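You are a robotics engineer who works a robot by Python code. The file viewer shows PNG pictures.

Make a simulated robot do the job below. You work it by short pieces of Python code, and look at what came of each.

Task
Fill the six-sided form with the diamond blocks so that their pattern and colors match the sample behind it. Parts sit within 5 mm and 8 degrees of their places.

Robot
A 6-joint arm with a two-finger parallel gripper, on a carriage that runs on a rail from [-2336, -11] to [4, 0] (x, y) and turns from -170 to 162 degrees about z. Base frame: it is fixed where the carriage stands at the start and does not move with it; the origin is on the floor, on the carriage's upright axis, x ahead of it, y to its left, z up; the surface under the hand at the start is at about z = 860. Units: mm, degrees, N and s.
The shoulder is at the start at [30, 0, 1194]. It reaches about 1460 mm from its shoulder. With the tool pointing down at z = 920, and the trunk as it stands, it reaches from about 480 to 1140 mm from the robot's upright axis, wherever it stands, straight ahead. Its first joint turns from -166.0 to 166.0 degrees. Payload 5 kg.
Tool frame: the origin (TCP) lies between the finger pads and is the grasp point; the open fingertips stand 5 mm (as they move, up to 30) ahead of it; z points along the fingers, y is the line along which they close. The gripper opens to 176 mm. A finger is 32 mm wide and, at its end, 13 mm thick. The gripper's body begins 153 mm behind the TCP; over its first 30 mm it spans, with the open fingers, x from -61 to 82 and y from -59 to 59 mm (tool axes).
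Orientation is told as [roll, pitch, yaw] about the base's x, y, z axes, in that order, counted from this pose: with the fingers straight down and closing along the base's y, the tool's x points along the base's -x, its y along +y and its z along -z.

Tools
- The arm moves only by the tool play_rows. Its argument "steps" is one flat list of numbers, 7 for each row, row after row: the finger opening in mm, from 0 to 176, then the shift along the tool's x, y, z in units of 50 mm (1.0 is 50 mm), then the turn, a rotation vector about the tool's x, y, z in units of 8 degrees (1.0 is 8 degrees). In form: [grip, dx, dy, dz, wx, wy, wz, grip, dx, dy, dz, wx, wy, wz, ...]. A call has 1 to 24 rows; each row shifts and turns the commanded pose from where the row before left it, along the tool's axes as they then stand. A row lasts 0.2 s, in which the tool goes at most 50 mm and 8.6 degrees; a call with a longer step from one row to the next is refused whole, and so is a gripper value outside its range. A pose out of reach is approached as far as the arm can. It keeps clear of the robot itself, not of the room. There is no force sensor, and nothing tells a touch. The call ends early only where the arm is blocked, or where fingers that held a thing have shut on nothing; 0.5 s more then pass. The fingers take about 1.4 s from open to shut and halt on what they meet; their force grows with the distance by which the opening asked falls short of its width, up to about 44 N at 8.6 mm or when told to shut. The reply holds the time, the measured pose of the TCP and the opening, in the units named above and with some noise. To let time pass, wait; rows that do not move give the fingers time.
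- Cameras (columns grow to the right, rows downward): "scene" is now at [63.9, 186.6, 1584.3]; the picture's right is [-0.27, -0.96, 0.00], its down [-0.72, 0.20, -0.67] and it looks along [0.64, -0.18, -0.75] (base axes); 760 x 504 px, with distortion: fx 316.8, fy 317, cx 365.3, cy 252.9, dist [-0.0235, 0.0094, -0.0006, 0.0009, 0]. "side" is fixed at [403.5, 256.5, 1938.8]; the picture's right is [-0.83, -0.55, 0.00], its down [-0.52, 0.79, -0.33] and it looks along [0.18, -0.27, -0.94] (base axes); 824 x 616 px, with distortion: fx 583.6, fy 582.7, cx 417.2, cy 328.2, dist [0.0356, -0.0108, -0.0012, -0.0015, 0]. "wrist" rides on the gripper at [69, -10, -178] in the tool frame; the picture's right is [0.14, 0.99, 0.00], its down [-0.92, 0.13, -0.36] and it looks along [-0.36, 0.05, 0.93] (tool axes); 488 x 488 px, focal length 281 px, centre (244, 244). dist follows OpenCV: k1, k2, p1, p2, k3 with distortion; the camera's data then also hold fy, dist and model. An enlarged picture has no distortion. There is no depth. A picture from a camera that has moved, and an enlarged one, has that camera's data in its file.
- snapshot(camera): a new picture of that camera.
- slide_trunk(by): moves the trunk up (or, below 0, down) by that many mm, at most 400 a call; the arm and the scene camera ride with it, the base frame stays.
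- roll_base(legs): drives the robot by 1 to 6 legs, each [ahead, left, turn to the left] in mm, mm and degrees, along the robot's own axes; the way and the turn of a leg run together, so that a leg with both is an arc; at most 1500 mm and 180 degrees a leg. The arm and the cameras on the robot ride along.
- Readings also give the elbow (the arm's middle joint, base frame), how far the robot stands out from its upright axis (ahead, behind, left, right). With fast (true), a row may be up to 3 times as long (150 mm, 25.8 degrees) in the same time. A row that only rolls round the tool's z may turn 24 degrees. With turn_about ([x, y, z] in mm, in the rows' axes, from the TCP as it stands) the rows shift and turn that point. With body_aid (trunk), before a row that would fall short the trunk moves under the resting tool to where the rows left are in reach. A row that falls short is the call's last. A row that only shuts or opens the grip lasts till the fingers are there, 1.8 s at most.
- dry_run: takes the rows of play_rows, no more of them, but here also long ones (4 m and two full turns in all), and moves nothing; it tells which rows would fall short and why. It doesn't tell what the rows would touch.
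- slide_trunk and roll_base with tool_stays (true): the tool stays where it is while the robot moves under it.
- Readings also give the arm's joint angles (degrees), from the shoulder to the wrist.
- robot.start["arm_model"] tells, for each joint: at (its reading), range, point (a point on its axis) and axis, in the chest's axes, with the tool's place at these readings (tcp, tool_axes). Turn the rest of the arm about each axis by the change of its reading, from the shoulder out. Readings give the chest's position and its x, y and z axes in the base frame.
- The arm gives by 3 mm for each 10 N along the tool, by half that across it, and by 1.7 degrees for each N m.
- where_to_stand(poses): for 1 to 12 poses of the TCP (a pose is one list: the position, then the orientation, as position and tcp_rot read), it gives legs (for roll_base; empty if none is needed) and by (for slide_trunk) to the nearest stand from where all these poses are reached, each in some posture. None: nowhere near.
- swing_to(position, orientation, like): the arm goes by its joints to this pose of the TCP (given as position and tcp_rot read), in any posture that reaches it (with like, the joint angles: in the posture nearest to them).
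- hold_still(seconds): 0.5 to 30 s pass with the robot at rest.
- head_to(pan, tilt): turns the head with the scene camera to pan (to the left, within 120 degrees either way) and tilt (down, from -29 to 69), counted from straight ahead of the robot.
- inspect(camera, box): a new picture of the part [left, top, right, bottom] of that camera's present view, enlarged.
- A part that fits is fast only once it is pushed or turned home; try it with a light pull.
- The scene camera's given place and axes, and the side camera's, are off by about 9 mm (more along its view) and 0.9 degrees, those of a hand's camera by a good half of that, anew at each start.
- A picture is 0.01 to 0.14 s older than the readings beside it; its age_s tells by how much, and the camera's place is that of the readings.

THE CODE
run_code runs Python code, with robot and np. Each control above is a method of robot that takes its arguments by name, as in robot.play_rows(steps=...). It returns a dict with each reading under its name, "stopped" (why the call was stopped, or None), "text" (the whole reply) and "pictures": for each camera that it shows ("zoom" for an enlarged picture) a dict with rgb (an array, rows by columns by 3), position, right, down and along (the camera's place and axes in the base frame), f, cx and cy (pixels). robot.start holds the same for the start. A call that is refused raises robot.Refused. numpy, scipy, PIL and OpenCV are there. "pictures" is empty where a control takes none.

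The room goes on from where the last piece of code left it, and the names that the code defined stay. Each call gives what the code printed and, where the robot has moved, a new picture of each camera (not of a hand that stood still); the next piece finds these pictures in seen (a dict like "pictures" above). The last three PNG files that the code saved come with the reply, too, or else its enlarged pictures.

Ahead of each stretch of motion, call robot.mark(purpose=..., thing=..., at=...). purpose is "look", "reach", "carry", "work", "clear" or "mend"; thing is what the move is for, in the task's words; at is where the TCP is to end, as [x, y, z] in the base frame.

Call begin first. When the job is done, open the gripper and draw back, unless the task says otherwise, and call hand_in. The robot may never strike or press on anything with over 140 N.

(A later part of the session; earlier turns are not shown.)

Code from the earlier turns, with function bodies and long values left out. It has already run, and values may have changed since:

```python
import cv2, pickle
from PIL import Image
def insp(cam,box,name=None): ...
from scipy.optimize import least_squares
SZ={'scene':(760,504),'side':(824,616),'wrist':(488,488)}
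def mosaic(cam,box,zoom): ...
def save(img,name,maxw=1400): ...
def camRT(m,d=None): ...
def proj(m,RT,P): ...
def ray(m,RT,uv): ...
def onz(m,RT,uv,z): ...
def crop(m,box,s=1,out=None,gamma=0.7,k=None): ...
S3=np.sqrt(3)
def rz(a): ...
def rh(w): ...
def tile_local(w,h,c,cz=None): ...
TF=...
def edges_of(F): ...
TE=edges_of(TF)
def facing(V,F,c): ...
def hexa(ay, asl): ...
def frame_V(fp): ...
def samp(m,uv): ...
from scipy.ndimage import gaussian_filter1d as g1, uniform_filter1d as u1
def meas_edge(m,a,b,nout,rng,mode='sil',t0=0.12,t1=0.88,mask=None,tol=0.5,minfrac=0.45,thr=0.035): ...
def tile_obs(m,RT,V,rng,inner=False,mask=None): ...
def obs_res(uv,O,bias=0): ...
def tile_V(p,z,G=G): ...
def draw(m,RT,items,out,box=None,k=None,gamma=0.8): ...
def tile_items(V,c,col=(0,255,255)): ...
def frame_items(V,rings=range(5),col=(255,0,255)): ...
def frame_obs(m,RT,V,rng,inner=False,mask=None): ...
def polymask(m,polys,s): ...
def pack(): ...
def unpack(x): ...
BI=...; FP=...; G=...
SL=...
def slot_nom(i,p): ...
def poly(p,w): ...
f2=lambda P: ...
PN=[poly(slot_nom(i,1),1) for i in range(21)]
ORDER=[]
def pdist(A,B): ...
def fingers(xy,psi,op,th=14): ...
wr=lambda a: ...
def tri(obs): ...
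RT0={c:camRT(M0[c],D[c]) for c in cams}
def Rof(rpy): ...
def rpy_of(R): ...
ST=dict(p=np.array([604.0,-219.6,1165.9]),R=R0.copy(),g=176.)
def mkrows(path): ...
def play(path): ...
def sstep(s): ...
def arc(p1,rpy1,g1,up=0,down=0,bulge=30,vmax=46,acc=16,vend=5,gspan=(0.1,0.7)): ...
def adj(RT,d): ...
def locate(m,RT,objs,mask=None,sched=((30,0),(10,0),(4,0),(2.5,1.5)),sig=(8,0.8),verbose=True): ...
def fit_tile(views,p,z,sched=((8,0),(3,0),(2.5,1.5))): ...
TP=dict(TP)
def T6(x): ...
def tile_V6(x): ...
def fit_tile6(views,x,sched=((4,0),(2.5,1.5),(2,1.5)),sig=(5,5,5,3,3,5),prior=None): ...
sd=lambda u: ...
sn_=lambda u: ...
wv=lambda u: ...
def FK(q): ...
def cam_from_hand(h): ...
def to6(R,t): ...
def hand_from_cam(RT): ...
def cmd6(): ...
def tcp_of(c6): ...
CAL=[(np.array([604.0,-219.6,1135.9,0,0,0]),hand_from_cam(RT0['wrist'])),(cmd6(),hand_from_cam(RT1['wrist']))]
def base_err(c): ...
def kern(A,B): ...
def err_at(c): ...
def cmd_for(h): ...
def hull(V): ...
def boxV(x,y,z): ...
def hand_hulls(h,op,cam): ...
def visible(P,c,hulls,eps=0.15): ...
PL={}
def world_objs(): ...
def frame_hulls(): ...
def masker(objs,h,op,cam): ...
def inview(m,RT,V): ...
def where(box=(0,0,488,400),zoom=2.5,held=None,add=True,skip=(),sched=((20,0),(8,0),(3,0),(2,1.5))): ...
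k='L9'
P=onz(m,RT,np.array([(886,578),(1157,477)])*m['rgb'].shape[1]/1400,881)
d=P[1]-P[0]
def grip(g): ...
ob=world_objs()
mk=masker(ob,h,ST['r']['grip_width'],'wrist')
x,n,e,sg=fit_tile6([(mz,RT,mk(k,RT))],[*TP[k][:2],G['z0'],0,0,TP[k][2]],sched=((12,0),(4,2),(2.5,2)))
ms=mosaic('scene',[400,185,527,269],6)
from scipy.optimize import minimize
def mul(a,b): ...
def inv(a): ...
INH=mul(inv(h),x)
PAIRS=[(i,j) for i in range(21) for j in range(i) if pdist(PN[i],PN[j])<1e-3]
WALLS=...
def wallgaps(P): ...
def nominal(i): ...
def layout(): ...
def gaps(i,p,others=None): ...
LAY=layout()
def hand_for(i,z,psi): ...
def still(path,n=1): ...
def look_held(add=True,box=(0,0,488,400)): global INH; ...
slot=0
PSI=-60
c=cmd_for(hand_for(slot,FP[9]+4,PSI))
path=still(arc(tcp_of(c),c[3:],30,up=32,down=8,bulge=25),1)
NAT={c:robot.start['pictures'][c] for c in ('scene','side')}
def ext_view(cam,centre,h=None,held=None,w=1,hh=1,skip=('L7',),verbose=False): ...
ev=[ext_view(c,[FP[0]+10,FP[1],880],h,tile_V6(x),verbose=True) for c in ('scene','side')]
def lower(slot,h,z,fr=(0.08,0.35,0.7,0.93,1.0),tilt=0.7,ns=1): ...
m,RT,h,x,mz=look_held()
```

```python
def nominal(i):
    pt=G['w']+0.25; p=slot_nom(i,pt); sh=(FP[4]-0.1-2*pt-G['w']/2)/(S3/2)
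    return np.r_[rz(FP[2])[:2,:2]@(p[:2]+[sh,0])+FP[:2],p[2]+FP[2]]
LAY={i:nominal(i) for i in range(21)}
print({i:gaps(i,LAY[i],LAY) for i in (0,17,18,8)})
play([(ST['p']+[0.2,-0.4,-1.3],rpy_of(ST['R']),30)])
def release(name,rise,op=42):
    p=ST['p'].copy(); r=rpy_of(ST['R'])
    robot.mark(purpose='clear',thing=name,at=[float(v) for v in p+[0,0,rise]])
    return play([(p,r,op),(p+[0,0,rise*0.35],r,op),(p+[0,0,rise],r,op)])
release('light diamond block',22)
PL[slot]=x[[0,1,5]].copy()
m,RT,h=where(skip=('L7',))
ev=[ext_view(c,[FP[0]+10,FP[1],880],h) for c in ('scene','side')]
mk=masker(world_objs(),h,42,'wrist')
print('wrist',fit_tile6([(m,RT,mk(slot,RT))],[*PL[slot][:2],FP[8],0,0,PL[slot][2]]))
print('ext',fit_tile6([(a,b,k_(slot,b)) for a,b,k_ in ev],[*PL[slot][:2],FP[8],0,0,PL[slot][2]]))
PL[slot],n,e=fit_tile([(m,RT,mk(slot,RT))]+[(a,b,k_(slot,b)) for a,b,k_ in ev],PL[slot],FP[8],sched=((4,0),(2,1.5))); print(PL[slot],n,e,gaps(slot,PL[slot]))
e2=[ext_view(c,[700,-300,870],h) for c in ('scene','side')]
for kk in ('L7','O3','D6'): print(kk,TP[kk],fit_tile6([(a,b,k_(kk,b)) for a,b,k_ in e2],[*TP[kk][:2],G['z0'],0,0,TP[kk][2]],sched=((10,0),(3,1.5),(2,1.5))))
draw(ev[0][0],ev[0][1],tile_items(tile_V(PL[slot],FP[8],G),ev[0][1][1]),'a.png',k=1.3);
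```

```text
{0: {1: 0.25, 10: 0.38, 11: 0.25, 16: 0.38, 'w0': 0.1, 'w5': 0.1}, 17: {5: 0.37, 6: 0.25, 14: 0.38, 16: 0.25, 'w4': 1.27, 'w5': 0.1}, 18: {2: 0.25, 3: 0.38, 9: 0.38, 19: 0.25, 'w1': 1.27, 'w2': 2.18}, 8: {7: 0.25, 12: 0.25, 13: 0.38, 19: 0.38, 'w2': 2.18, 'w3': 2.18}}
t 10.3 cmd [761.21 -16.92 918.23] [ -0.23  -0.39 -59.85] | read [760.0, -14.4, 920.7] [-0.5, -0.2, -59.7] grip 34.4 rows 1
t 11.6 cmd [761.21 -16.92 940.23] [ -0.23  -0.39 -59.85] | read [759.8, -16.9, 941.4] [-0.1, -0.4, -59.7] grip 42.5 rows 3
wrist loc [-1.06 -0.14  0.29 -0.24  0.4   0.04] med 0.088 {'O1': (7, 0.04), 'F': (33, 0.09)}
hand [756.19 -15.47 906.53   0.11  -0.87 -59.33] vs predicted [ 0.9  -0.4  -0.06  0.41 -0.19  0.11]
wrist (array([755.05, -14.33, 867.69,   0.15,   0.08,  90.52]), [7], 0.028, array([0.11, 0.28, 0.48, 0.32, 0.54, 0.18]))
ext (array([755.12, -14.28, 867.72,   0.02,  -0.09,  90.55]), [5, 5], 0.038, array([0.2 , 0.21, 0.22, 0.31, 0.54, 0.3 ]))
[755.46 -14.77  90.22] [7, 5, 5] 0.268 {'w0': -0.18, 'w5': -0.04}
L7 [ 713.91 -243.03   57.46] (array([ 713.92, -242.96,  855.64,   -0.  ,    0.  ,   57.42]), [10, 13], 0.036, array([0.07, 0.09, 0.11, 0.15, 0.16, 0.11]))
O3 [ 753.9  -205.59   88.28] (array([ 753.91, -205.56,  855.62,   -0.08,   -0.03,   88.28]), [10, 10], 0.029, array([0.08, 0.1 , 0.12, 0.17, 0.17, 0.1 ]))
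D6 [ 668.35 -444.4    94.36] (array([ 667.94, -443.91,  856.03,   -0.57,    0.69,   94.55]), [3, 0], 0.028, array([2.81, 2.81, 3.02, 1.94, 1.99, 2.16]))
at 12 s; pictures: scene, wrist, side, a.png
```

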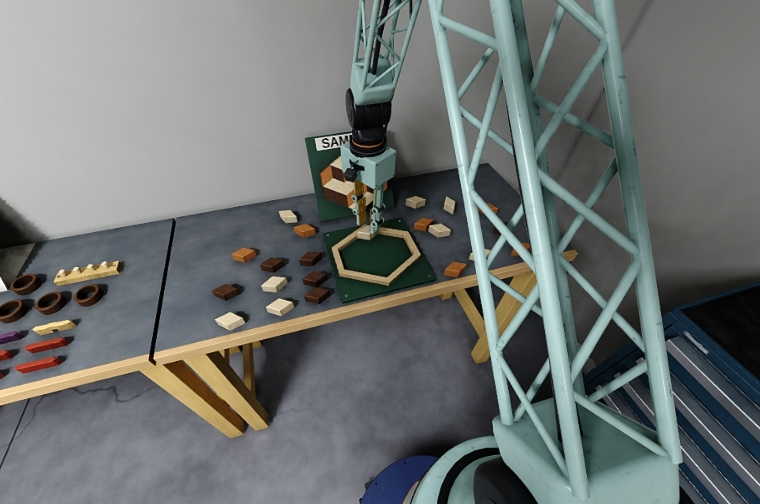

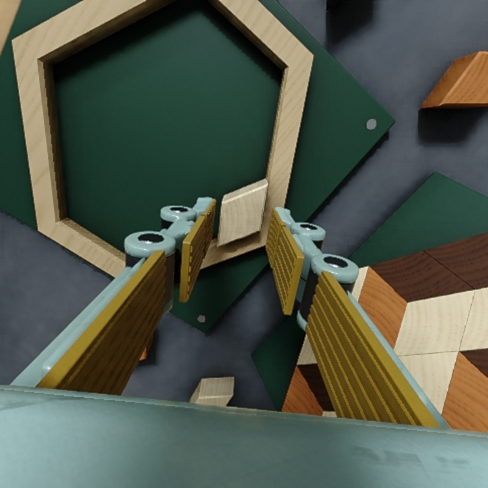

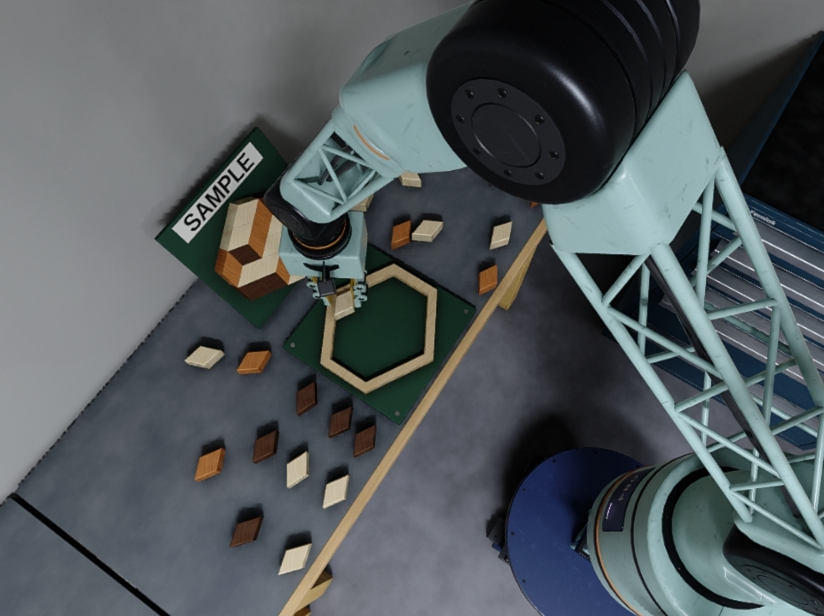

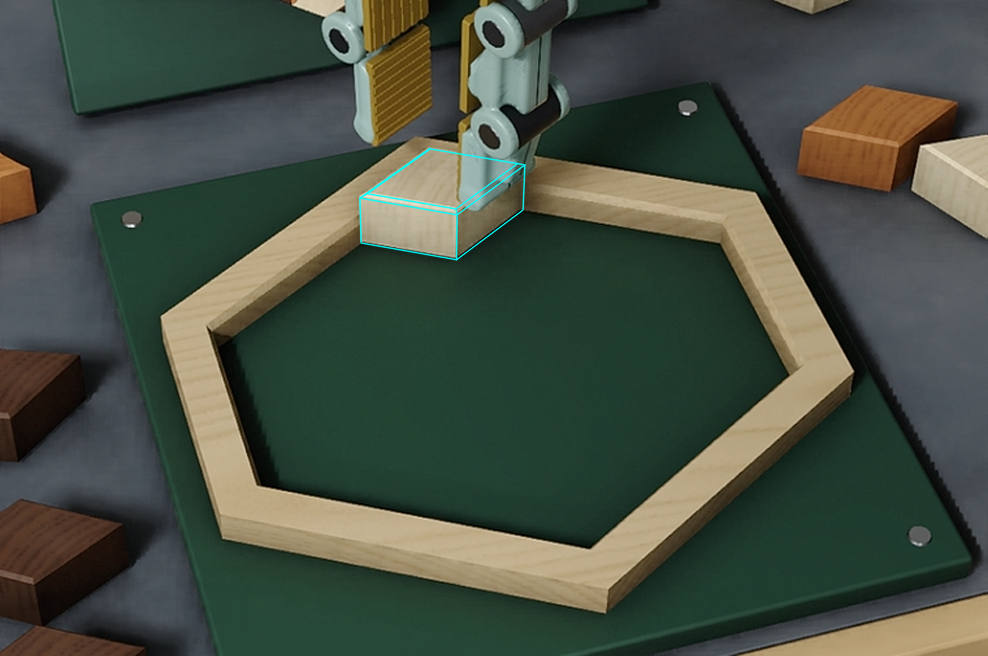

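```python
ZF=867.7; ZT=ZF+G['h']; PL[0]=np.array([755.08,-14.3,90.53]); TP['L7']=np.array([713.92,-242.98,57.43])
CAL.pop(-2)   # that pose was in contact with the floor
NAME={'L':'light diamond block','O':'orange diamond block','D':'dark diamond block'}
def world_objs():
    o={k:tile_V(TP[k],G['z0'],G) for k in TP}; o.update({i:tile_V(p,ZF,G) for i,p in PL.items()}); o['F']=frame_V(FP); return o
def where(box=(0,0,488,400),zoom=2.5,held=None,add=True,skip=(),sched=((20,0),(8,0),(3,0),(2,1.5))):
    m=mosaic('wrist',box,zoom); c=cmd6(); hp=c+err_at(c); RT=cam_from_hand(hp); ob=world_objs()
    if held is not None: ob['held']=held
    mk=masker(ob,hp,ST['r']['grip_width'],'wrist')
    use={k:V for k,V in ob.items() if k!='held' and k not in skip and not isinstance(k,int) and inview(m,RT,V)}
    RT,O=locate(m,RT,use,mk,sched=sched,sig=(3,0.5),verbose=False)
    rr=np.concatenate([obs_res(proj(m,RT,V),O[k],BI['wrist']) for k,V in use.items()]); med=np.median(np.abs(rr))
    h=hand_from_cam(RT); print('hand',h,'vs predicted',h-hp,'edges',len(rr)//2,'med %.2f'%med)
    if add and len(rr)>=24 and med<0.2: CAL.append((c,h))
    m['q']=(len(rr)//2,med)
    return m,RT,h
def tile_obs2(m,RT,V,rng,mask):
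    fc=facing(V,TF,RT[1]); uv=proj(m,RT,V); cen=uv.mean(0); O=[]
    for (a,b),(f1,f2) in TE.items():
        if (a>=4 and b>=8 and a<8) or max(fc[f1],fc[f2])<0.1: continue
        if 0<min(fc[f1],fc[f2])<(0.25 if a>=8 else 0.03): continue
        mk=(lambda ts,base,a=a,b=b: mask(V[a]+ts[:,None]*(V[b]-V[a]),base))
        o=meas_edge(m,uv[a],uv[b],(uv[a]+uv[b])/2-cen,rng,mode='grad',mask=mk)
        if o: o.update(a=a,b=b,kind='g'); O.append(o)
    return O
def coarse(views,x,R=2.5,TH=2.0,pw=0.02):
    V=tile_V6(x); gs=np.arange(-R,R+1e-6,R/25); ths=np.arange(-TH,TH+1e-6,TH/10)
    DX,DY,DT=np.meshgrid(gs,gs,ths,indexing='ij'); S=np.zeros(DX.shape); cnt=0
    for m,RT,mask in views:
        fc=facing(V,TF,RT[1])
        for (a,b),(f1,f2) in TE.items():
            if (a>=4 and b>=8 and a<8) or max(fc[f1],fc[f2])<0.1: continue
            for t0 in (0.1,0.3,0.5,0.7):
                P=V[a]+np.linspace(t0,t0+0.2,14)[:,None]*(V[b]-V[a]); uv=proj(m,RT,P); L=np.linalg.norm(uv[-1]-uv[0])
                if L<4 or not mask(P,uv).all(): continue
                e=(uv[-1]-uv[0])/L; n=np.array([-e[1],e[0]]); pm=P.mean(0); u0=proj(m,RT,pm)
                jx=(proj(m,RT,pm+[1,0,0])-u0)@n; jy=(proj(m,RT,pm+[0,1,0])-u0)@n; jt=np.radians(1)*(-jx*(pm[1]-x[1])+jy*(pm[0]-x[0]))
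                off=jx*DX+jy*DY+jt*DT; mx=np.abs(off).max()+4; ds=np.arange(-mx,mx,0.25)
                I=samp(m,uv[:,None]+ds[None,:,None]*n).mean(0)
                if not np.isfinite(I).all(): continue
                Gm=np.linalg.norm(g1(np.log(np.maximum(I,0)+12),3.2,axis=0,order=1),axis=1)*4
                S+=np.interp(off,ds,Gm/(Gm+0.06)); cnt+=1
    S=S/max(cnt,1); S2=S-pw*np.sqrt(DX**2+DY**2+(0.4*DT)**2)/R*2.5; j=np.unravel_index(S2.argmax(),S.shape)
    return np.array(x,float)+[DX[j],DY[j],0,0,0,DT[j]],S[j],cnt
def refine(views,x,sig,rngs=(2,1.3)):
    x=np.array(x,float); x0=x.copy()
    for rng in rngs:
        O=[tile_obs2(m,RT,tile_V6(x),rng,mk) for m,RT,mk in views]
        res=lambda x:np.concatenate([obs_res(proj(m,RT,tile_V6(x)),o,BI[m['cam']])/0.3 for (m,RT,mk),o in zip(views,O)]+[(x-x0)/sig])
        s=least_squares(res,x,loss='soft_l1'); s=least_squares(res,s.x,loss='cauchy',f_scale=1.2); x=s.x
    return x,sum(len(o) for o in O),(round(float(np.median(np.abs(s.fun[:-6]))*0.3),2) if len(s.fun)>6 else 9)
def inhand(RT,h,x0,R=2.0,sig=(1,1,.5,.5,.5,1)):
    mz=mosaic('wrist',[194,172,294,272],4.88); ob=world_objs(); ob['held']=tile_V6(x0)
    v=[(mz,RT,masker(ob,h,ST['r']['grip_width']+1.2,'wrist')('held',RT))]
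    x,s,c=coarse(v,x0,R=R,pw=0.005); x,n,e=refine(v,x,sig,rngs=(3,1.5,1.5)); print('held',x,'edges',n,e)
    return x,n,e,mz
DEPTH=7.
SAMPLE=hull(np.array([[845,120,856],[845,-150,856],[845,120,890],[845,-150,890],[980,120,1105],[980,-150,1105],[1030,120,1100],[1030,-150,1100],[1030,120,856],[1030,-150,856]],float))
HP=np.vstack([boxV((-20,20),(-58,58),(0,60,120,183)),boxV((-95,61),(-60,60),(183,230,280)),boxV((-95,0,61),(-60,0,60),(183,210))])
def sample_clear(path):
    return min(((HP@rz(r[2]).T+np.array(q)+[-5.5,1,-34])@SAMPLE[:,:3].T+SAMPLE[:,3]).max(1).min() for q,r,g in path)
def reach(k,psi0,op=50,off=0.):
    global HG
    h=cmd6()+err_at(cmd6()); ev=[ext_view(c,[*TP[k][:2],870],h,skip=(k,)) for c in ('scene','side')]
    p,n,e=fit_tile([(a,b,k_(k,b)) for a,b,k_ in ev],TP[k],G['z0'],sched=((6,0),(2,1.5))); print(k,'check',p-TP[k],n,e)
    assert sum(n)<5 or np.abs(p-TP[k]).max()<1.5
    psi=min([TP[k][2]+s+a for s in (30,-30) for a in (0,-180,-360)],key=lambda a:abs(a-psi0)); xy=TP[k][:2]+off*rz(psi)[:2,0]
    cl=min([pdist(f,poly(TP[j],34.6)) for j in TP if j!=k for f in fingers(xy,psi,op)]+[99]); 
    HG=np.array([*xy,G['z0']+G['h']-DEPTH,0,0,psi]); c=cmd_for(HG); c[3:5]=0
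    path=arc(tcp_of(c),c[3:],op,up=0.01,down=18,bulge=28); scl=sample_clear(path); print('psi %.1f finger clear %.1f sample clear %.0f'%(psi,cl,scl)); assert cl>1.5 and scl>15
    robot.mark(purpose='reach',thing=NAME[k[0]],at=[float(v) for v in tcp_of(c)]); play(path)
    m,RT,h=where(); O=tile_obs(m,RT,tile_V(TP[k],G['z0'],G),3,1.5,masker(world_objs(),h,op,'wrist')(k,RT)); print('off the grasp pose',h-HG,'block edges',len(O))
    assert len(O)>=4 and np.abs(h-HG)[:2].max()<3 and abs((h-HG)[2])<2 and m['q'][1]<0.3
    return m,RT,h
def close(k):
    global INH,HELD
    grip(30); assert 32<ST['r']['grip_width']<36
    m,RT,h=where(add=False); p=TP.pop(k); HELD=k
    a=min([h[5]+s+q for s in (30,-30) for q in (0,180,360,-180)],key=lambda a:abs(a-p[2])); ex=rz(h[5])[:2,0]; xy=h[:2]+ex*((p[:2]-h[:2])@ex)
    x,n,e,mz=inhand(RT,h,[*xy,G['z0'],0,0,a]); INH=mul(inv(h),x); print('in hand',INH)
    draw(mz,RT,tile_items(tile_V6(x),RT[1]),'a.png',k=1.5,gamma=0.6); assert n>=4 and e<0.2
m,RT,h=reach('D6',-60); close('D6')
```

```text
D6 check [0.02 0.65 1.01] [3, 0] 0.032
psi -55.6 finger clear 36.9 sample clear 37
t 14.9 cmd [ 672.23 -442.8   911.44] [  0.     0.   -55.72] | read [672.2, -443.0, 912.9] [0.1, 0.1, -55.8] grip 50.2 rows 14
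hand [ 667.52 -446.67  877.77    0.19   -0.21  -55.32] vs predicted [-0.83 -2.27  2.25 -0.12  0.21  0.32] edges 39 med 0.05
off the grasp pose [-0.83 -2.27  2.25  0.19 -0.21  0.32] block edges 10
Traceback (most recent call last):
  File "code21", line 83, in <module>
    m,RT,h=reach('D6',-60); close('D6')
           ~~~~~^^^^^^^^^^
  File "code21", line 74, in reach
    assert len(O)>=4 and np.abs(h-HG)[:2].max()<3 and abs((h-HG)[2])<2 and m['q'][1]<0.3
           ^^^^^^^^^^^^^^^^^^^^^^^^^^^^^^^^^^^^^^^^^^^^^^^^^^^^^^^^^^^^^^^^^^^^^^^^^^^^^
AssertionError
at 15 s; pictures: scene, wrist, side, 164_zoom.png, 165_zoom.png, 166_zoom.png
```

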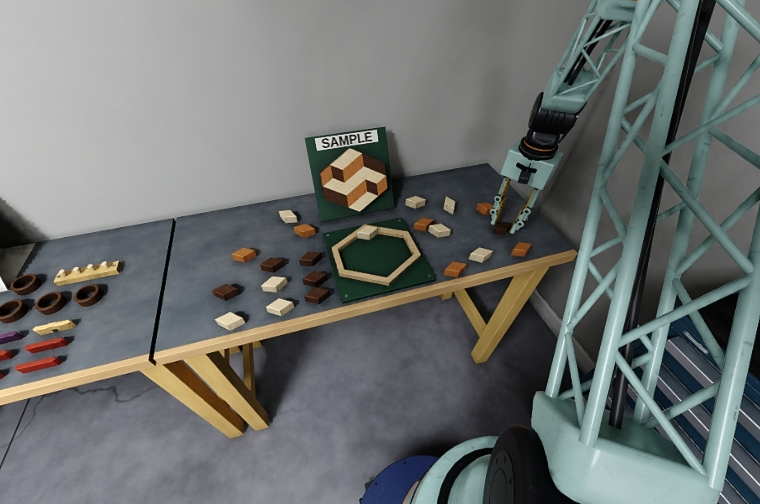

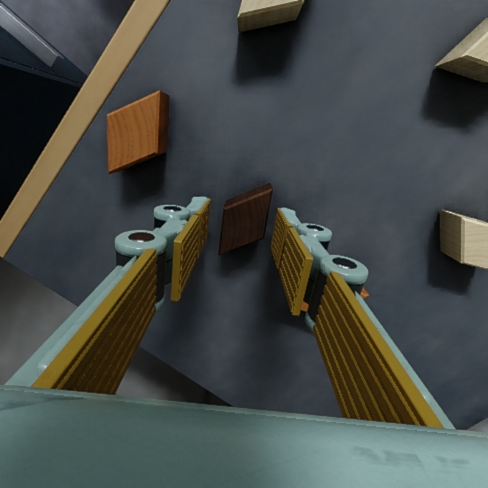

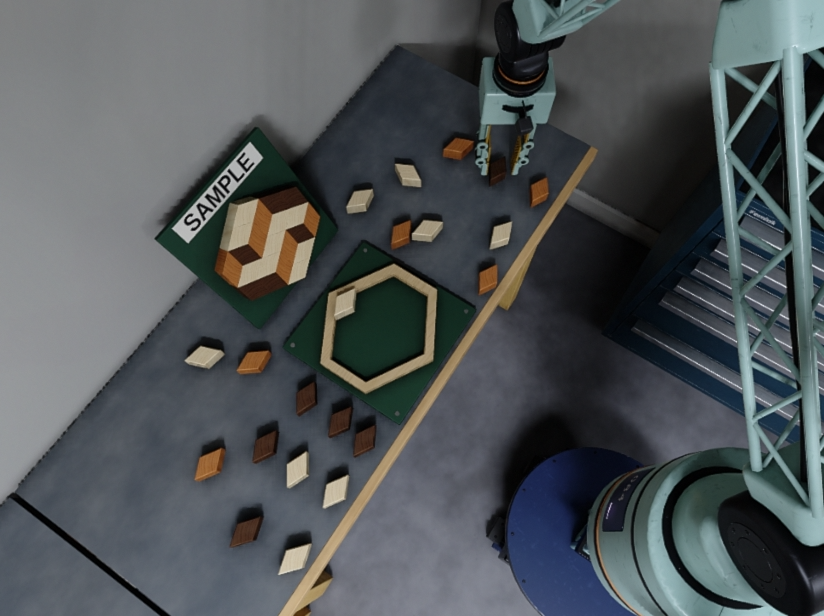

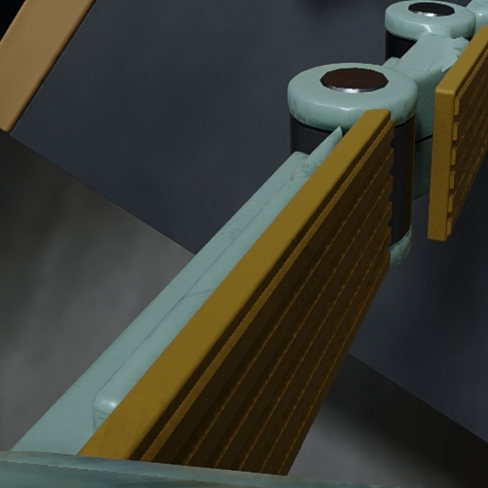

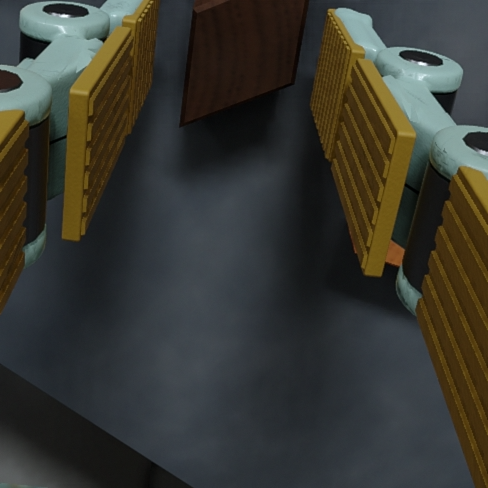

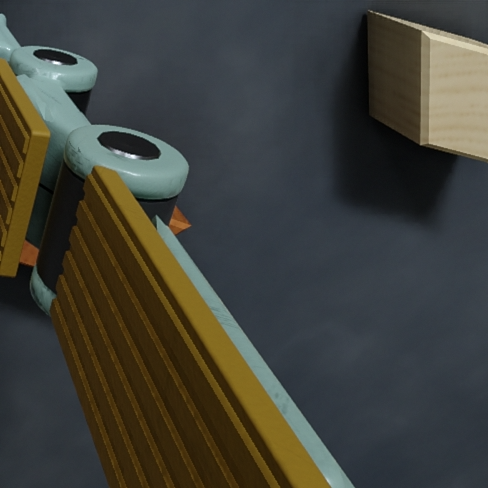

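```python
for c_,h_ in CAL: print(c_,h_-c_-base_err(c_))
def close(k,h):
    global INH,HELD
    d=(HG-h)[:3]; r=rpy_of(ST['R'])
    if np.abs(d[:2]).max()>1.5 or abs(d[2])>0.8: play([(ST['p']+0.8*d,r,ST['g']-6),(ST['p']+0.8*d,r,30)])
    else: grip(30)
    assert 32<ST['r']['grip_width']<36
    m,RT,h=where(add=False,skip=(k,)); p=TP.pop(k); HELD=k
    a=min([h[5]+s+q for s in (30,-30) for q in (0,180,360,-180)],key=lambda a:abs(a-p[2])); ex=rz(h[5])[:2,0]; xy=h[:2]+ex*((p[:2]-h[:2])@ex)
    x,n,e,mz=inhand(RT,h,[*xy,G['z0'],0,0,a]); INH=mul(inv(h),x); print('in hand',INH)
    draw(mz,RT,tile_items(tile_V6(x),RT[1]),'a.png',k=1.2,gamma=0.6); assert n>=4 and e<0.2
def entry(slot,want=1.3,mx=2.6):
    """xy offset from the place that clears the blocks already set"""
    best=None; P=poly(LAY[slot],G['w']); nb=[poly(q,G['w']) for j,q in PL.items() if j!=slot and np.linalg.norm(q[:2]-LAY[slot][:2])<80]
    for dx in np.arange(-mx,mx+.01,0.2):
        for dy in np.arange(-mx,mx+.01,0.2):
            Q=P+[dx,dy]; g=min([pdist(Q,B) for B in nb]+[want]); scq=g-0.15*np.hypot(dx,dy)
            if best is None or scq>best[0]: best=(scq,np.array([dx,dy]),g)
    return best[1],best[2]
def measure_placed(views,which,R=2.5,TH=2.0,verbose=True):
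    for i in which:
        v=[(a,b,k_(i,b)) for a,b,k_ in views]; x0=np.array([*PL[i][:2],ZF,0,0,PL[i][2]])
        x,s,c=coarse(v,x0,R=R,TH=TH); x,n,e=refine(v,x,(1,1,.05,.03,.03,1)); d=x[[0,1,5]]-PL[i]
        if n>=4: PL[i]=x[[0,1,5]]
        if verbose or np.abs(d).max()>0.25 or n<4: print(' slot',i,'change',d,'off place',PL[i]-LAY[i],'edges',n,e,'score %.2f'%s)
def look_held(add=True):
    global INH
    c=cmd6(); hp=c+err_at(c); m,RT,h=where(held=tile_V6(mul(hp,INH)),add=add)
    x,n,e,mz=inhand(RT,h,mul(h,INH),R=1.5,sig=(.5,.5,.3,.3,.3,.5)); new=mul(inv(h),x); print('in-hand change',new-INH); INH=new
    return m,RT,h,x
def carry(slot,psi,zh=None):
    global EN
    EN,g=entry(slot); print('entry offset',EN,'gap',g)
    ht=hand_for(slot,ZT+3.5 if zh is None else zh,psi); ht[:2]+=EN; c=cmd_for(ht)
    path=still(arc(tcp_of(c),c[3:],30,up=36,down=8,bulge=25),1); scl=sample_clear(path); assert scl>15,scl
    robot.mark(purpose='carry',thing=NAME[SL[slot][0]],at=[float(v) for v in tcp_of(cmd_for(hand_for(slot,ZF+(8 if zh is None else 0),psi)))]); assert SL[slot][0]==HELD[0]
    play(path); m,RT,h,x=look_held(); print('off entry',x[:2]-LAY[slot][:2]-EN,wr(x[5]-LAY[slot][2]).round(2),gaps(slot,tile_V6(x)[:4,:2]))
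    return m,RT,h,x
close('D6',h)
slot=17; m,RT,h,x=carry(slot,-120,zh=FP[9]+4)
```

```text
[ 604.  -219.6 1135.9    0.     0.     0. ] [-0.22 -0.17  3.37  0.17 -0.32 -0.07]
[ 650.1  -226.61  908.      0.      0.    -75.11] [-0.06 -0.04 -0.   -0.    0.    0.09]
[ 671.14 -315.43  879.27    0.     -0.    -61.92] [ 0.15 -0.92 -0.9   0.24 -0.33 -0.23]
[762.07 -16.1  907.09   0.02  -0.71 -60.17] [ 0.88  1.11  0.6   0.15 -0.36 -0.1 ]
[761.21 -17.15 910.23  -0.23  -0.39 -59.85] [ 1.92  1.07  1.    0.35 -0.49  0.07]
[ 672.23 -442.8   881.44    0.      0.    -55.72] [-0.9  -3.84  1.03  0.19 -0.21 -0.05]
Traceback (most recent call last):
  File "code22", line 40, in <module>
    close('D6',h)
    ~~~~~^^^^^^^^
  File "code22", line 6, in close
    if np.abs(d[:2]).max()>1.5 or abs(d[2])>0.8: play([(ST['p']+0.8*d,r,ST['g']-6),(ST['p']+0.8*d,r,30)])
                                                 ~~~~^^^^^^^^^^^^^^^^^^^^^^^^^^^^^^^^^^^^^^^^^^^^^^^^^^^^
  File "code10", line 18, in play
    rows,p,R=mkrows(path); r=robot.play_rows(steps=rows)
             ~~~~~~^^^^^^
  File "code10", line 13, in mkrows
    assert np.linalg.norm(d)<=49.9 and np.linalg.norm(w)<=8.55,(d,w)
           ^^^^^^^^^^^^^^^^^^^^^^^^^^^^^^^^^^^^^^^^^^^^^^^^^^^
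AssertionError: (array([-243.97, -251.32,   24.81]), array([0., 0., 0.]))
at 15 s; pictures: none, as the robot has not moved
```

```python
def base_err(c):
    return np.r_[(1.0105*rz(0.42)-np.eye(3))@(c[:3]-[650,-226,900])+[-5.6,-0.9,-4.3],0.2,-0.3,0.42]
for c_,h_ in CAL: print(c_,h_-c_-base_err(c_))
h=CAL[-1][1]; assert np.abs(HG-h)[:3].max()<4
close('D6',h)
slot=17; m,RT,h,x=carry(slot,-120,zh=FP[9]+4)
```

```text
[ 604.  -219.6 1135.9    0.     0.     0. ] [ 0.47  0.46  0.49 -0.03 -0.02 -0.04]
[ 650.1  -226.61  908.      0.      0.    -75.11] [ 0.14  0.66 -0.48 -0.2   0.3   0.12]
[ 671.14 -315.43  879.27    0.     -0.    -61.92] [ 0.12  0.72 -1.08  0.04 -0.03 -0.2 ]
[762.07 -16.1  907.09   0.02  -0.71 -60.17] [-0.08 -0.4   0.12 -0.05 -0.06 -0.07]
[761.21 -17.15 910.23  -0.23  -0.39 -59.85] [ 0.97 -0.43  0.49  0.15 -0.19  0.1 ]
[ 672.23 -442.8   881.44    0.      0.    -55.72] [-0.95 -0.87  0.83 -0.01  0.09 -0.02]
t 15.7 cmd [ 672.89 -440.98  909.63] [  0.     0.   -55.72] | read [672.0, -440.6, 910.4] [0.1, 0.0, -55.8] grip 33.8 rows 2
hand [ 668.33 -445.43  875.99    0.23   -0.33  -55.31] vs predicted [ 0.04 -0.8   0.3   0.02 -0.1   0.05] edges 29 med 0.05
held [ 667.51 -444.5   855.4     0.25    0.15   94.3 ] edges 10 0.04
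in hand [ -1.34  -0.23 -20.58   0.61  -0.01 149.61]
entry offset [0. 0.] gap 1.3
t 18.7 cmd [ 710.51 -104.06  939.4 ] [   0.46   -0.21 -119.78] | read [710.8, -104.0, 938.7] [0.4, -0.3, -119.8] grip 33.8 rows 14
hand [ 706.18 -103.39  904.72    0.62   -0.63 -119.43] vs predicted [ 1.08 -0.13 -0.37  0.1  -0.31 -0.21] edges 37 med 0.08
held [ 706.66 -102.44  884.1    -0.19    0.31   30.14] edges 8 0.06
in-hand change [ 0.04 -0.04 -0.02  0.05  0.09 -0.04]
off entry [ 1.   -0.26] -0.25 {'w4': 0.96, 'w5': -1.03}
at 19 s; pictures: scene, wrist, side, a.png
```

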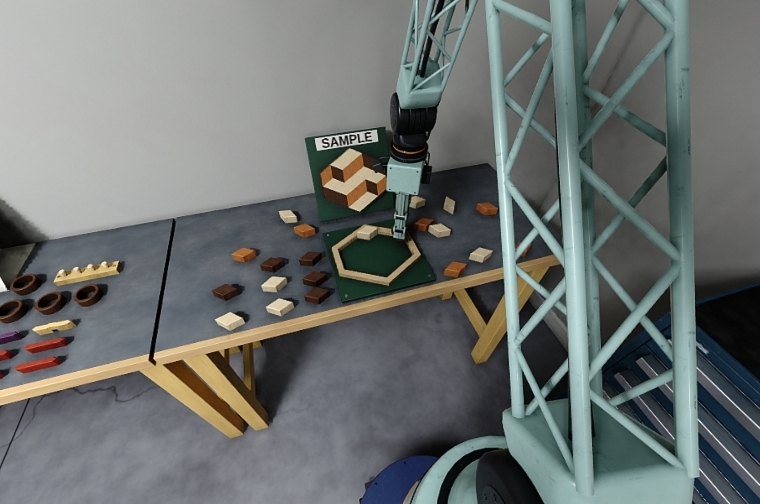

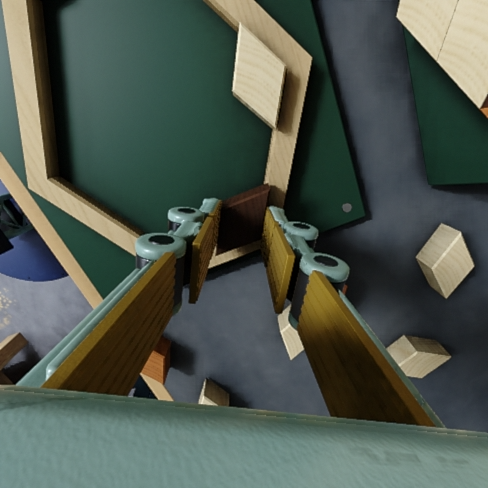

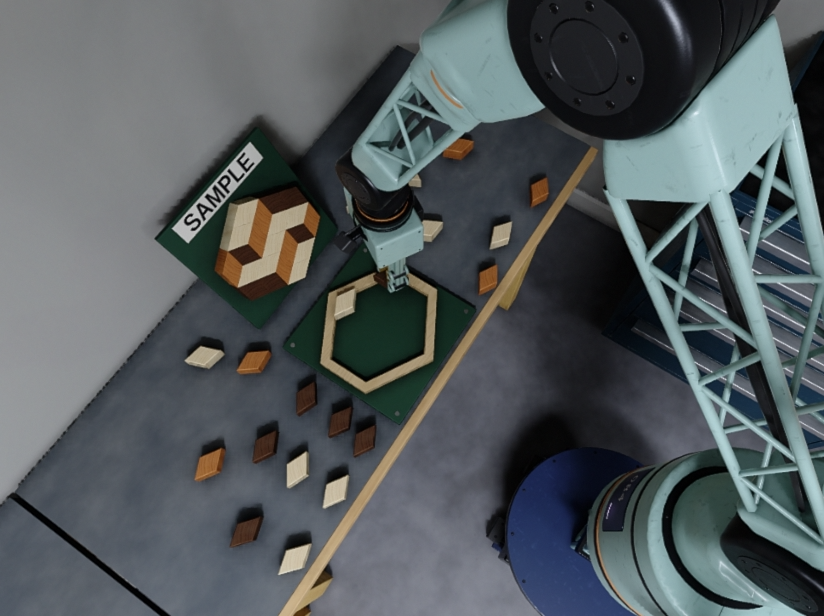

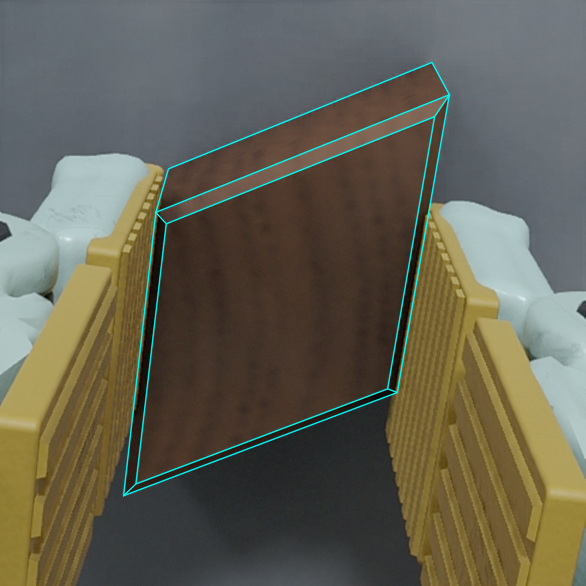

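```python
def insert(slot,h,floor=False,press=(0.35,0),clear=1.4,en=None):
    en=EN if en is None else np.array(en); press=np.array(press); z0=mul(h,INH)[2]
    ht=hand_for(slot,z0,h[5]); d=ht-h; ht2=ht.copy(); ht2[3:5]=h[3:5]+0.6*d[3:5]; pm=mul(INH,[0,0,5,0,0,0]); ht2[:3]+=mul(ht,pm)[:3]-mul(ht2,pm)[:3]; d=ht2-h
    assert np.abs(d).max()<7,d
    if floor: zf=ZF+0.5; W=[(z0-1.5,en),(z0-1.5+(zf-z0)*0.3,en),(zf+5,en),(zf+1.2,press),(zf,press)]
    else: zf=ZT+clear+INH[2]; W=[(z0-1.2,en),(ZT-2.5,en),(ZT-8,0.7*en),(ZT-13.5,0.15*en),(zf+1,press),(zf,press)]
    c0=cmd6(); path=[]
    for z,o in W:
        c=c0+d; c[:2]+=o; c[2]=c0[2]+(z-z0)/1.0105; path.append((tcp_of(c),c[3:],30))
    play(path); m,RT,h,x=look_held(add=False)
    print('off place',x[:2]-LAY[slot][:2],wr(x[5]-LAY[slot][2]).round(2),'z-zf %.2f above floor %.1f'%(x[2]-zf,x[2]-ZF),gaps(slot,tile_V6(x)[:4,:2])); x=np.r_[x,zf]
    return m,RT,h,x
def topview(m,RT,out=None,z=None,k=5,box=(560,790,-135,105),lines=True,gamma=0.7):
    z=ZT-0.75 if z is None else z; xs=np.arange(box[1],box[0],-1/k); ys=np.arange(box[3],box[2],-1/k); X,Y=np.meshgrid(xs,ys,indexing='ij')
    im=np.nan_to_num(samp(m,proj(m,RT,np.stack([X,Y,np.full_like(X,z)],-1)))); im=(255*(np.clip(im,0,255)/255)**gamma).astype(np.uint8)
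    if lines:
        for i,p in PL.items():
            Q=onz(m,RT,proj(m,RT,tile_V(p,ZF,G)[8:]),z); cv2.polylines(im,[np.int32(np.c_[(box[3]-Q[:,1])*k,(box[1]-Q[:,0])*k]*16)],True,(0,255,255),1,cv2.LINE_AA,4)
    if out: Image.fromarray(im).save(out)
    return im
def letgo(slot,x,rise=18):
    release(NAME[SL[slot][0]],rise); PL[slot]=np.r_[x[:2],LAY[slot][2]+wr(x[5]-LAY[slot][2])]
    m,RT,h=where(); ev=[ext_view(c,[FP[0]+10,FP[1],880],h) for c in ('scene','side')]
    views=[(m,RT,masker(world_objs(),h,ST['r']['grip_width'],'wrist'))]+ev
    measure_placed(views,[slot]); measure_placed(views,[i for i in PL if i!=slot and np.linalg.norm(PL[i][:2]-PL[slot][:2])<85],R=1.2,TH=1.5,verbose=False)
    x6,n,e=refine([(a,b,k_(slot,b)) for a,b,k_ in views],[*PL[slot][:2],ZF,0,0,PL[slot][2]],(1,1,1,1,1,1)); print('free fit',x6,n,e,'gaps',gaps(slot,PL[slot]))
    topview(m,RT,'b.png',k=4); save(ev[0][0]['rgb'],'c.png'); return views
m,RT,h,x=insert(slot,h,floor=True,en=(-0.8,0))
if np.abs(x[:2]-LAY[slot][:2]).max()<0.9 and abs(x[2]-x[6])<1.5: views=letgo(slot,x,24)
```

```text
t 19.9 cmd [ 709.77 -103.98  923.66] [   0.45    0.01 -119.53] | read [709.4, -103.4, 924.3] [0.5, -0.3, -119.7] grip 33.8 rows 5
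hand [ 704.98 -103.7   889.16    0.6    -0.65 -119.36] vs predicted [-0.32 -0.51  0.36  0.   -0.28 -0.2 ] edges 31 med 0.08
held [ 705.51 -102.77  868.52   -0.28    0.27   30.33] edges 9 0.06
in-hand change [-0.01  0.06 -0.03 -0.09 -0.07  0.12]
off place [-0.15 -0.59] -0.06 z-zf 0.32 above floor 0.8 {'w4': 0.67, 'w5': -0.1}
t 21.1 cmd [ 709.77 -103.98  947.66] [   0.45    0.01 -119.53] | read [709.7, -103.2, 948.1] [0.4, 0.2, -119.8] grip 42.6 rows 3
hand [ 704.87 -103.66  914.27    0.67   -0.1  -119.35] vs predicted [-0.5  -0.46  1.14  0.07  0.28 -0.2 ] edges 36 med 0.09
 slot 17 change [0.15 0.37 0.19] off place [ 0.01 -0.23  0.13] edges 23 0.09 score 0.80
free fit [ 705.61 -102.42  867.73    0.      0.22   30.44] 23 0.06 gaps {'w4': 0.98, 'w5': -0.04}
at 21 s; pictures: scene, wrist, side, b.png, c.png
```

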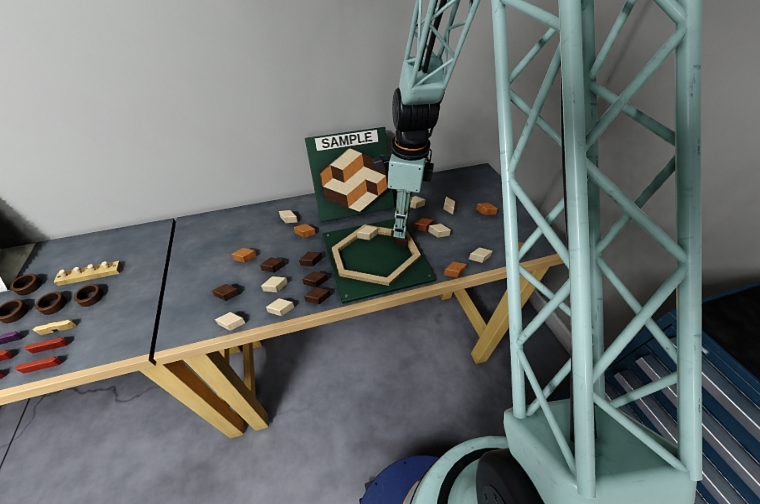

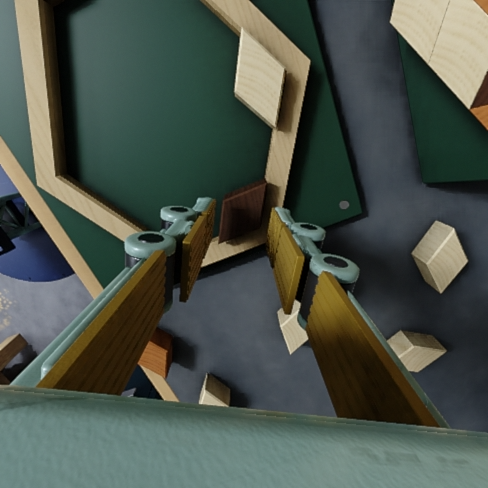

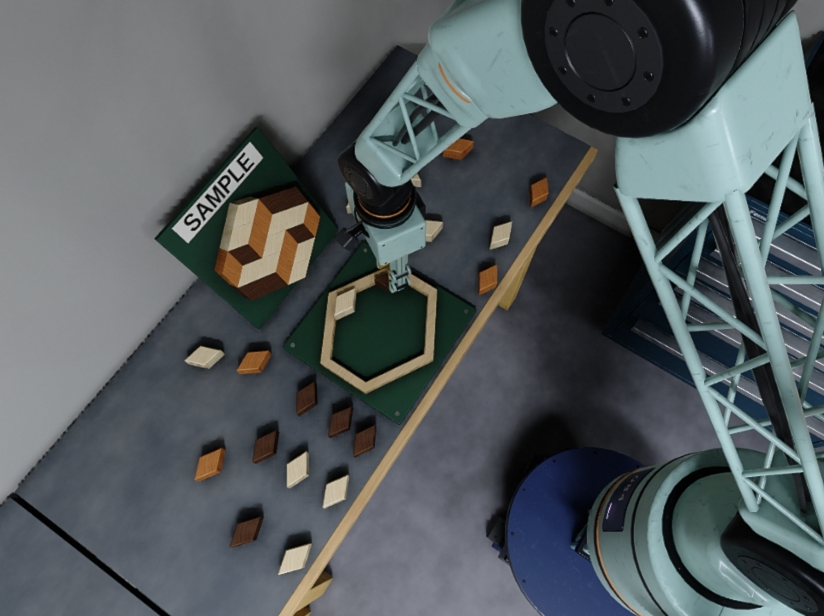

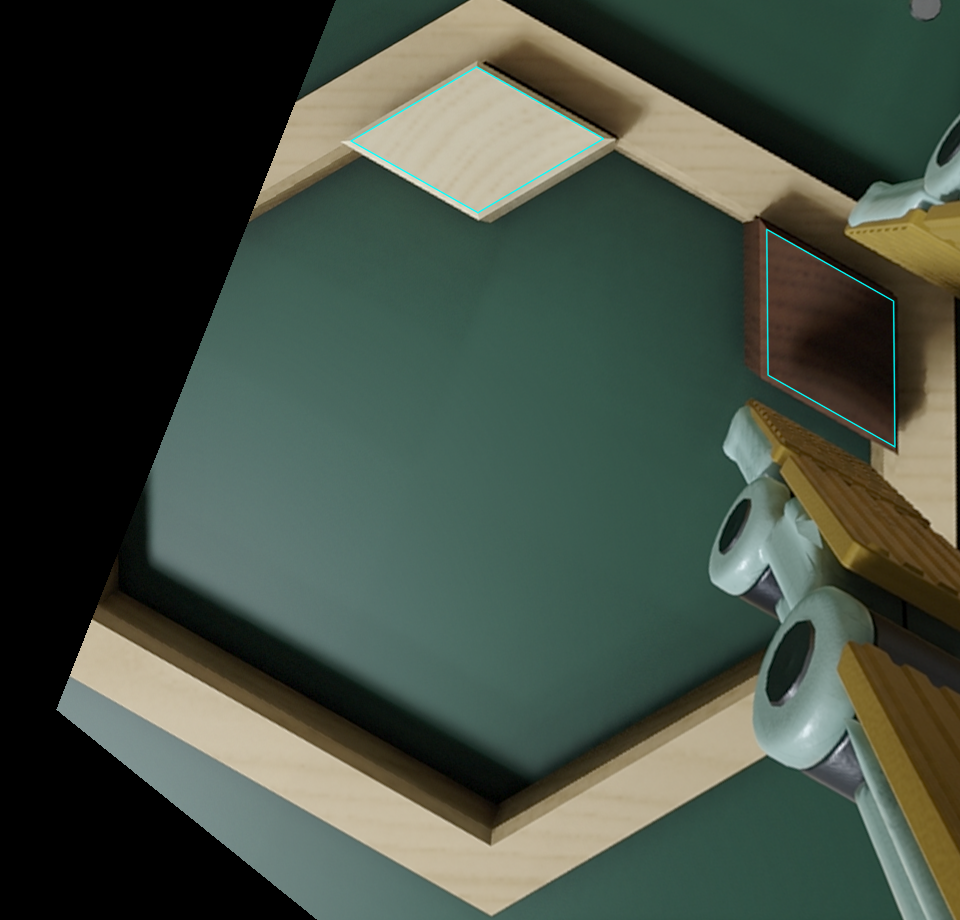

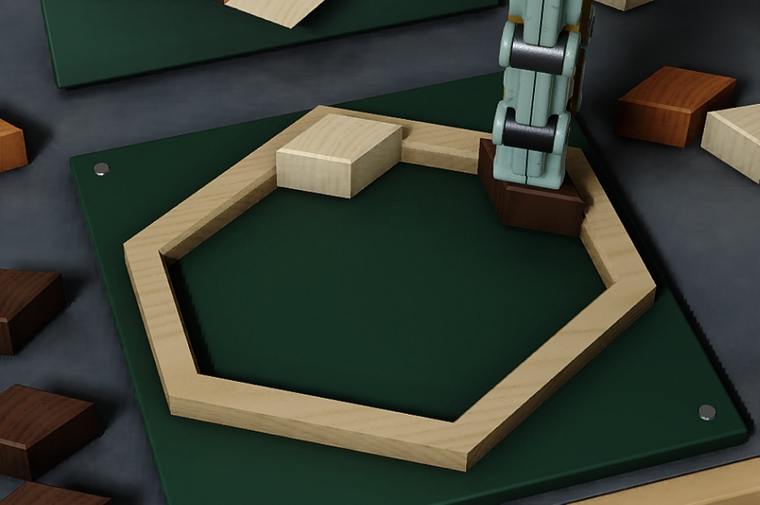

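```python
def reach(k,psi0,op=50,off=0.):
    global HG
    h=cmd6()+err_at(cmd6()); ev=[ext_view(c,[*TP[k][:2],870],h,skip=(k,)) for c in ('scene','side')]
    p,n,e=fit_tile([(a,b,k_(k,b)) for a,b,k_ in ev],TP[k],G['z0'],sched=((6,0),(2,1.5))); print(k,'check',p-TP[k],n,e)
    assert sum(n)<5 or np.abs(p-TP[k]).max()<1.5
    psi=min([TP[k][2]+s+a for s in (30,-30) for a in (0,-180,-360)],key=lambda a:abs(a-psi0)); xy=TP[k][:2]+off*rz(psi)[:2,0]
    cl=min([pdist(f,poly(TP[j],34.6)) for j in TP if j!=k for f in fingers(xy,psi,op)]+[99]); 
    HG=np.array([*xy,G['z0']+G['h']-DEPTH,0,0,psi]); c=cmd_for(HG); c[3:5]=0
    path=arc(tcp_of(c),c[3:],op,up=0.01,down=18,bulge=28); scl=sample_clear(path); print('psi %.1f finger clear %.1f sample clear %.0f'%(psi,cl,scl)); assert cl>1.5 and scl>15
    robot.mark(purpose='reach',thing=NAME[k[0]],at=[float(v) for v in tcp_of(c)]); play(path)
    m,RT,h=where(); ST['h']=h; O=tile_obs(m,RT,tile_V(TP[k],G['z0'],G),3,1.5,masker(world_objs(),h,op,'wrist')(k,RT)); print('off the grasp pose',h-HG,'block edges',len(O))
    assert len(O)>=4 and np.abs(h-HG)[:3].max()<4 and m['q'][1]<0.3
    return m,RT,h
m,RT,h=reach('D1',-60); close('D1',h)
slot=16; m,RT,h,x=carry(slot,-120)
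```

```text
D1 check [ 0.03 -0.02  0.01] [11, 11] 0.042
psi -51.4 finger clear 21.5 sample clear 77
t 24.2 cmd [714.18 172.25 910.35] [  0.     0.   -51.91] | read [713.2, 172.1, 910.1] [0.0, -0.1, -52.0] grip 50.4 rows 13
hand [709.12 175.83 875.46   0.1   -0.41 -51.62] vs predicted [ 2.1  -0.35 -0.06 -0.1   0.01 -0.23] edges 53 med 0.06
off the grasp pose [ 2.1  -0.35 -0.06  0.1  -0.41 -0.23] block edges 10
t 24.8 cmd [712.51 172.54 910.4 ] [  0.     0.   -51.91] | read [712.5, 172.1, 911.0] [0.1, -0.1, -52.0] grip 33.9 rows 2
hand [707.31 176.42 875.73   0.24  -0.48 -51.63] vs predicted [-0.01  0.29  0.22  0.14 -0.07 -0.02] edges 49 med 0.06
held [707.44 176.34 855.42  -0.1   -0.17  98.26] edges 11 0.04
in hand [ -0.03  -0.03 -20.3    0.35  -0.47 149.89]
entry offset [-1.6  1. ] gap 1.3
t 28.1 cmd [729.02 -67.01 952.19] [  -0.14   -0.27 -119.78] | read [728.4, -66.7, 951.0] [-0.4, -0.3, -119.6] grip 33.9 rows 14
hand [ 724.2   -65.94  917.09   -0.22   -0.61 -119.23] vs predicted [ 0.2   0.16 -1.36 -0.28 -0.03  0.27] edges 43 med 0.08
held [724.   -66.05 896.72   0.25   0.17  30.69] edges 9 0.06
in-hand change [ 0.01 -0.01 -0.07  0.01  0.01  0.03]
off entry [0.09 0.2 ] 0.3 {0: 1.24, 17: 1.56, 'w5': 1.95}
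at 28 s; pictures: scene, wrist, side, a.png
```

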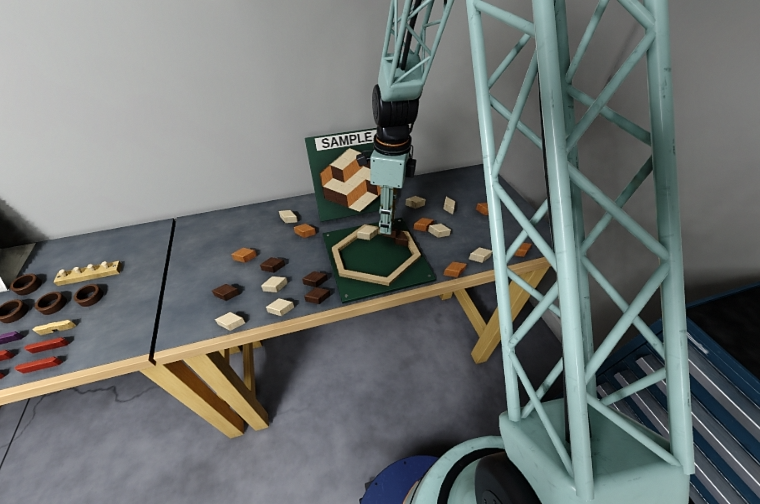

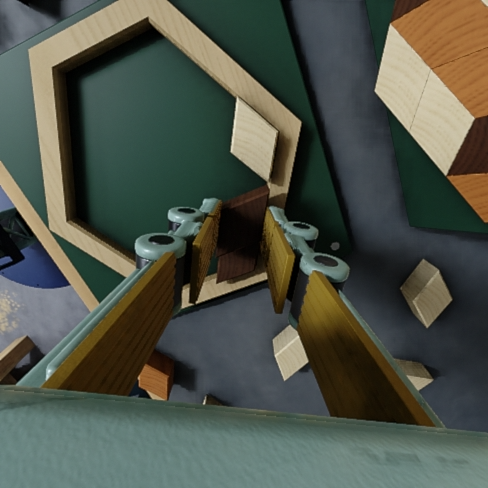

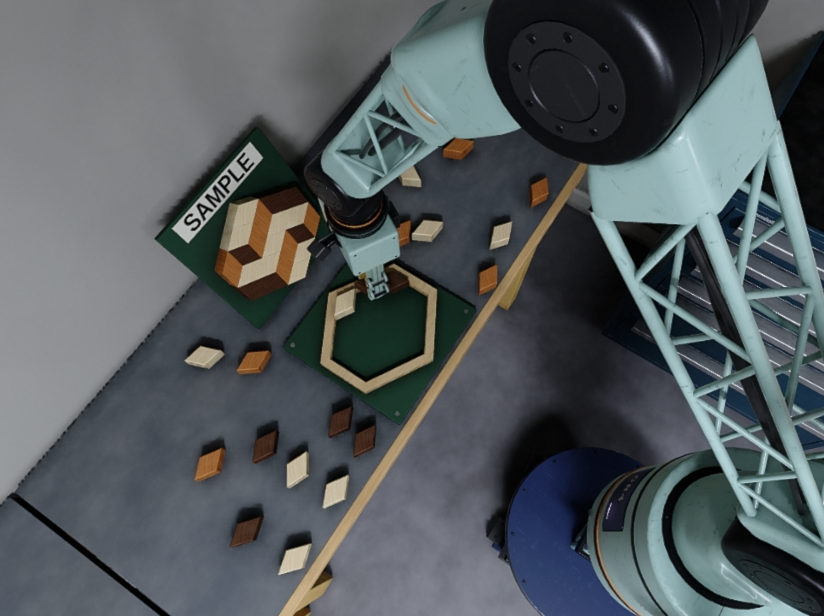

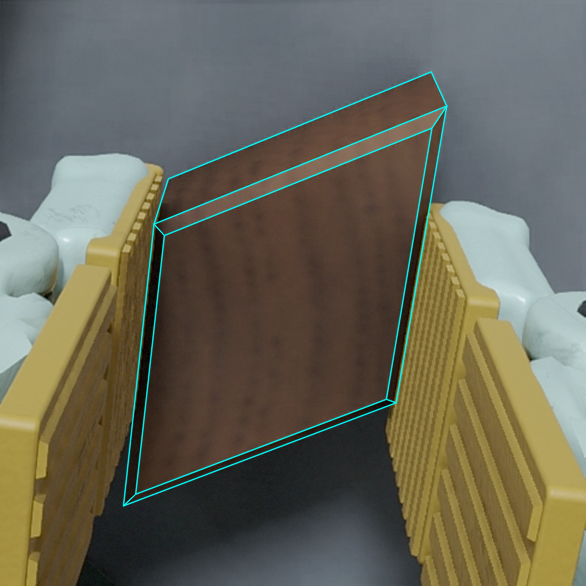

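```python
m,RT,h,x=insert(slot,h,clear=1.1)
if np.abs(x[:2]-LAY[slot][:2]).max()<0.8 and abs(x[2]-x[6])<1.5: views=letgo(slot,x)
```

```text
t 29.6 cmd [730.73 -68.13 931.07] [   0.04   -0.26 -120.08] | read [728.9, -67.2, 930.5] [0.1, -0.1, -120.2] grip 33.9 rows 6
hand [ 725.63  -67.03  895.95    0.29   -0.47 -119.71] vs predicted [-0.27  0.16 -0.49  0.16  0.12 -0.01] edges 41 med 0.09
held [725.62 -67.17 875.61  -0.12  -0.2   30.2 ] edges 9 0.07
in-hand change [-0.01 -0.    0.03 -0.    0.01 -0.02]
off place [0.11 0.07] -0.19 z-zf 0.23 above floor 7.9 {0: 0.96, 17: 0.45, 'w5': -0.06}
t 31.1 cmd [730.73 -68.13 949.07] [   0.04   -0.26 -120.08] | read [729.3, -68.4, 948.0] [0.2, -0.1, -120.2] grip 42.4 rows 3
hand [ 725.51  -67.2   914.73    0.37   -0.43 -119.74] vs predicted [-0.38 -0.01  0.07  0.25  0.15 -0.05] edges 41 med 0.09
 slot 16 change [-1.45  2.51  3.75] off place [-1.34  2.58  3.56] edges 23 0.07 score 0.71
free fit [724.17 -64.67 867.81  -0.06   0.04  33.94] 23 0.06 gaps {0: 0.49, 17: 1.2, 'w5': 1.95}
at 31 s; pictures: scene, wrist, side, b.png, c.png
```

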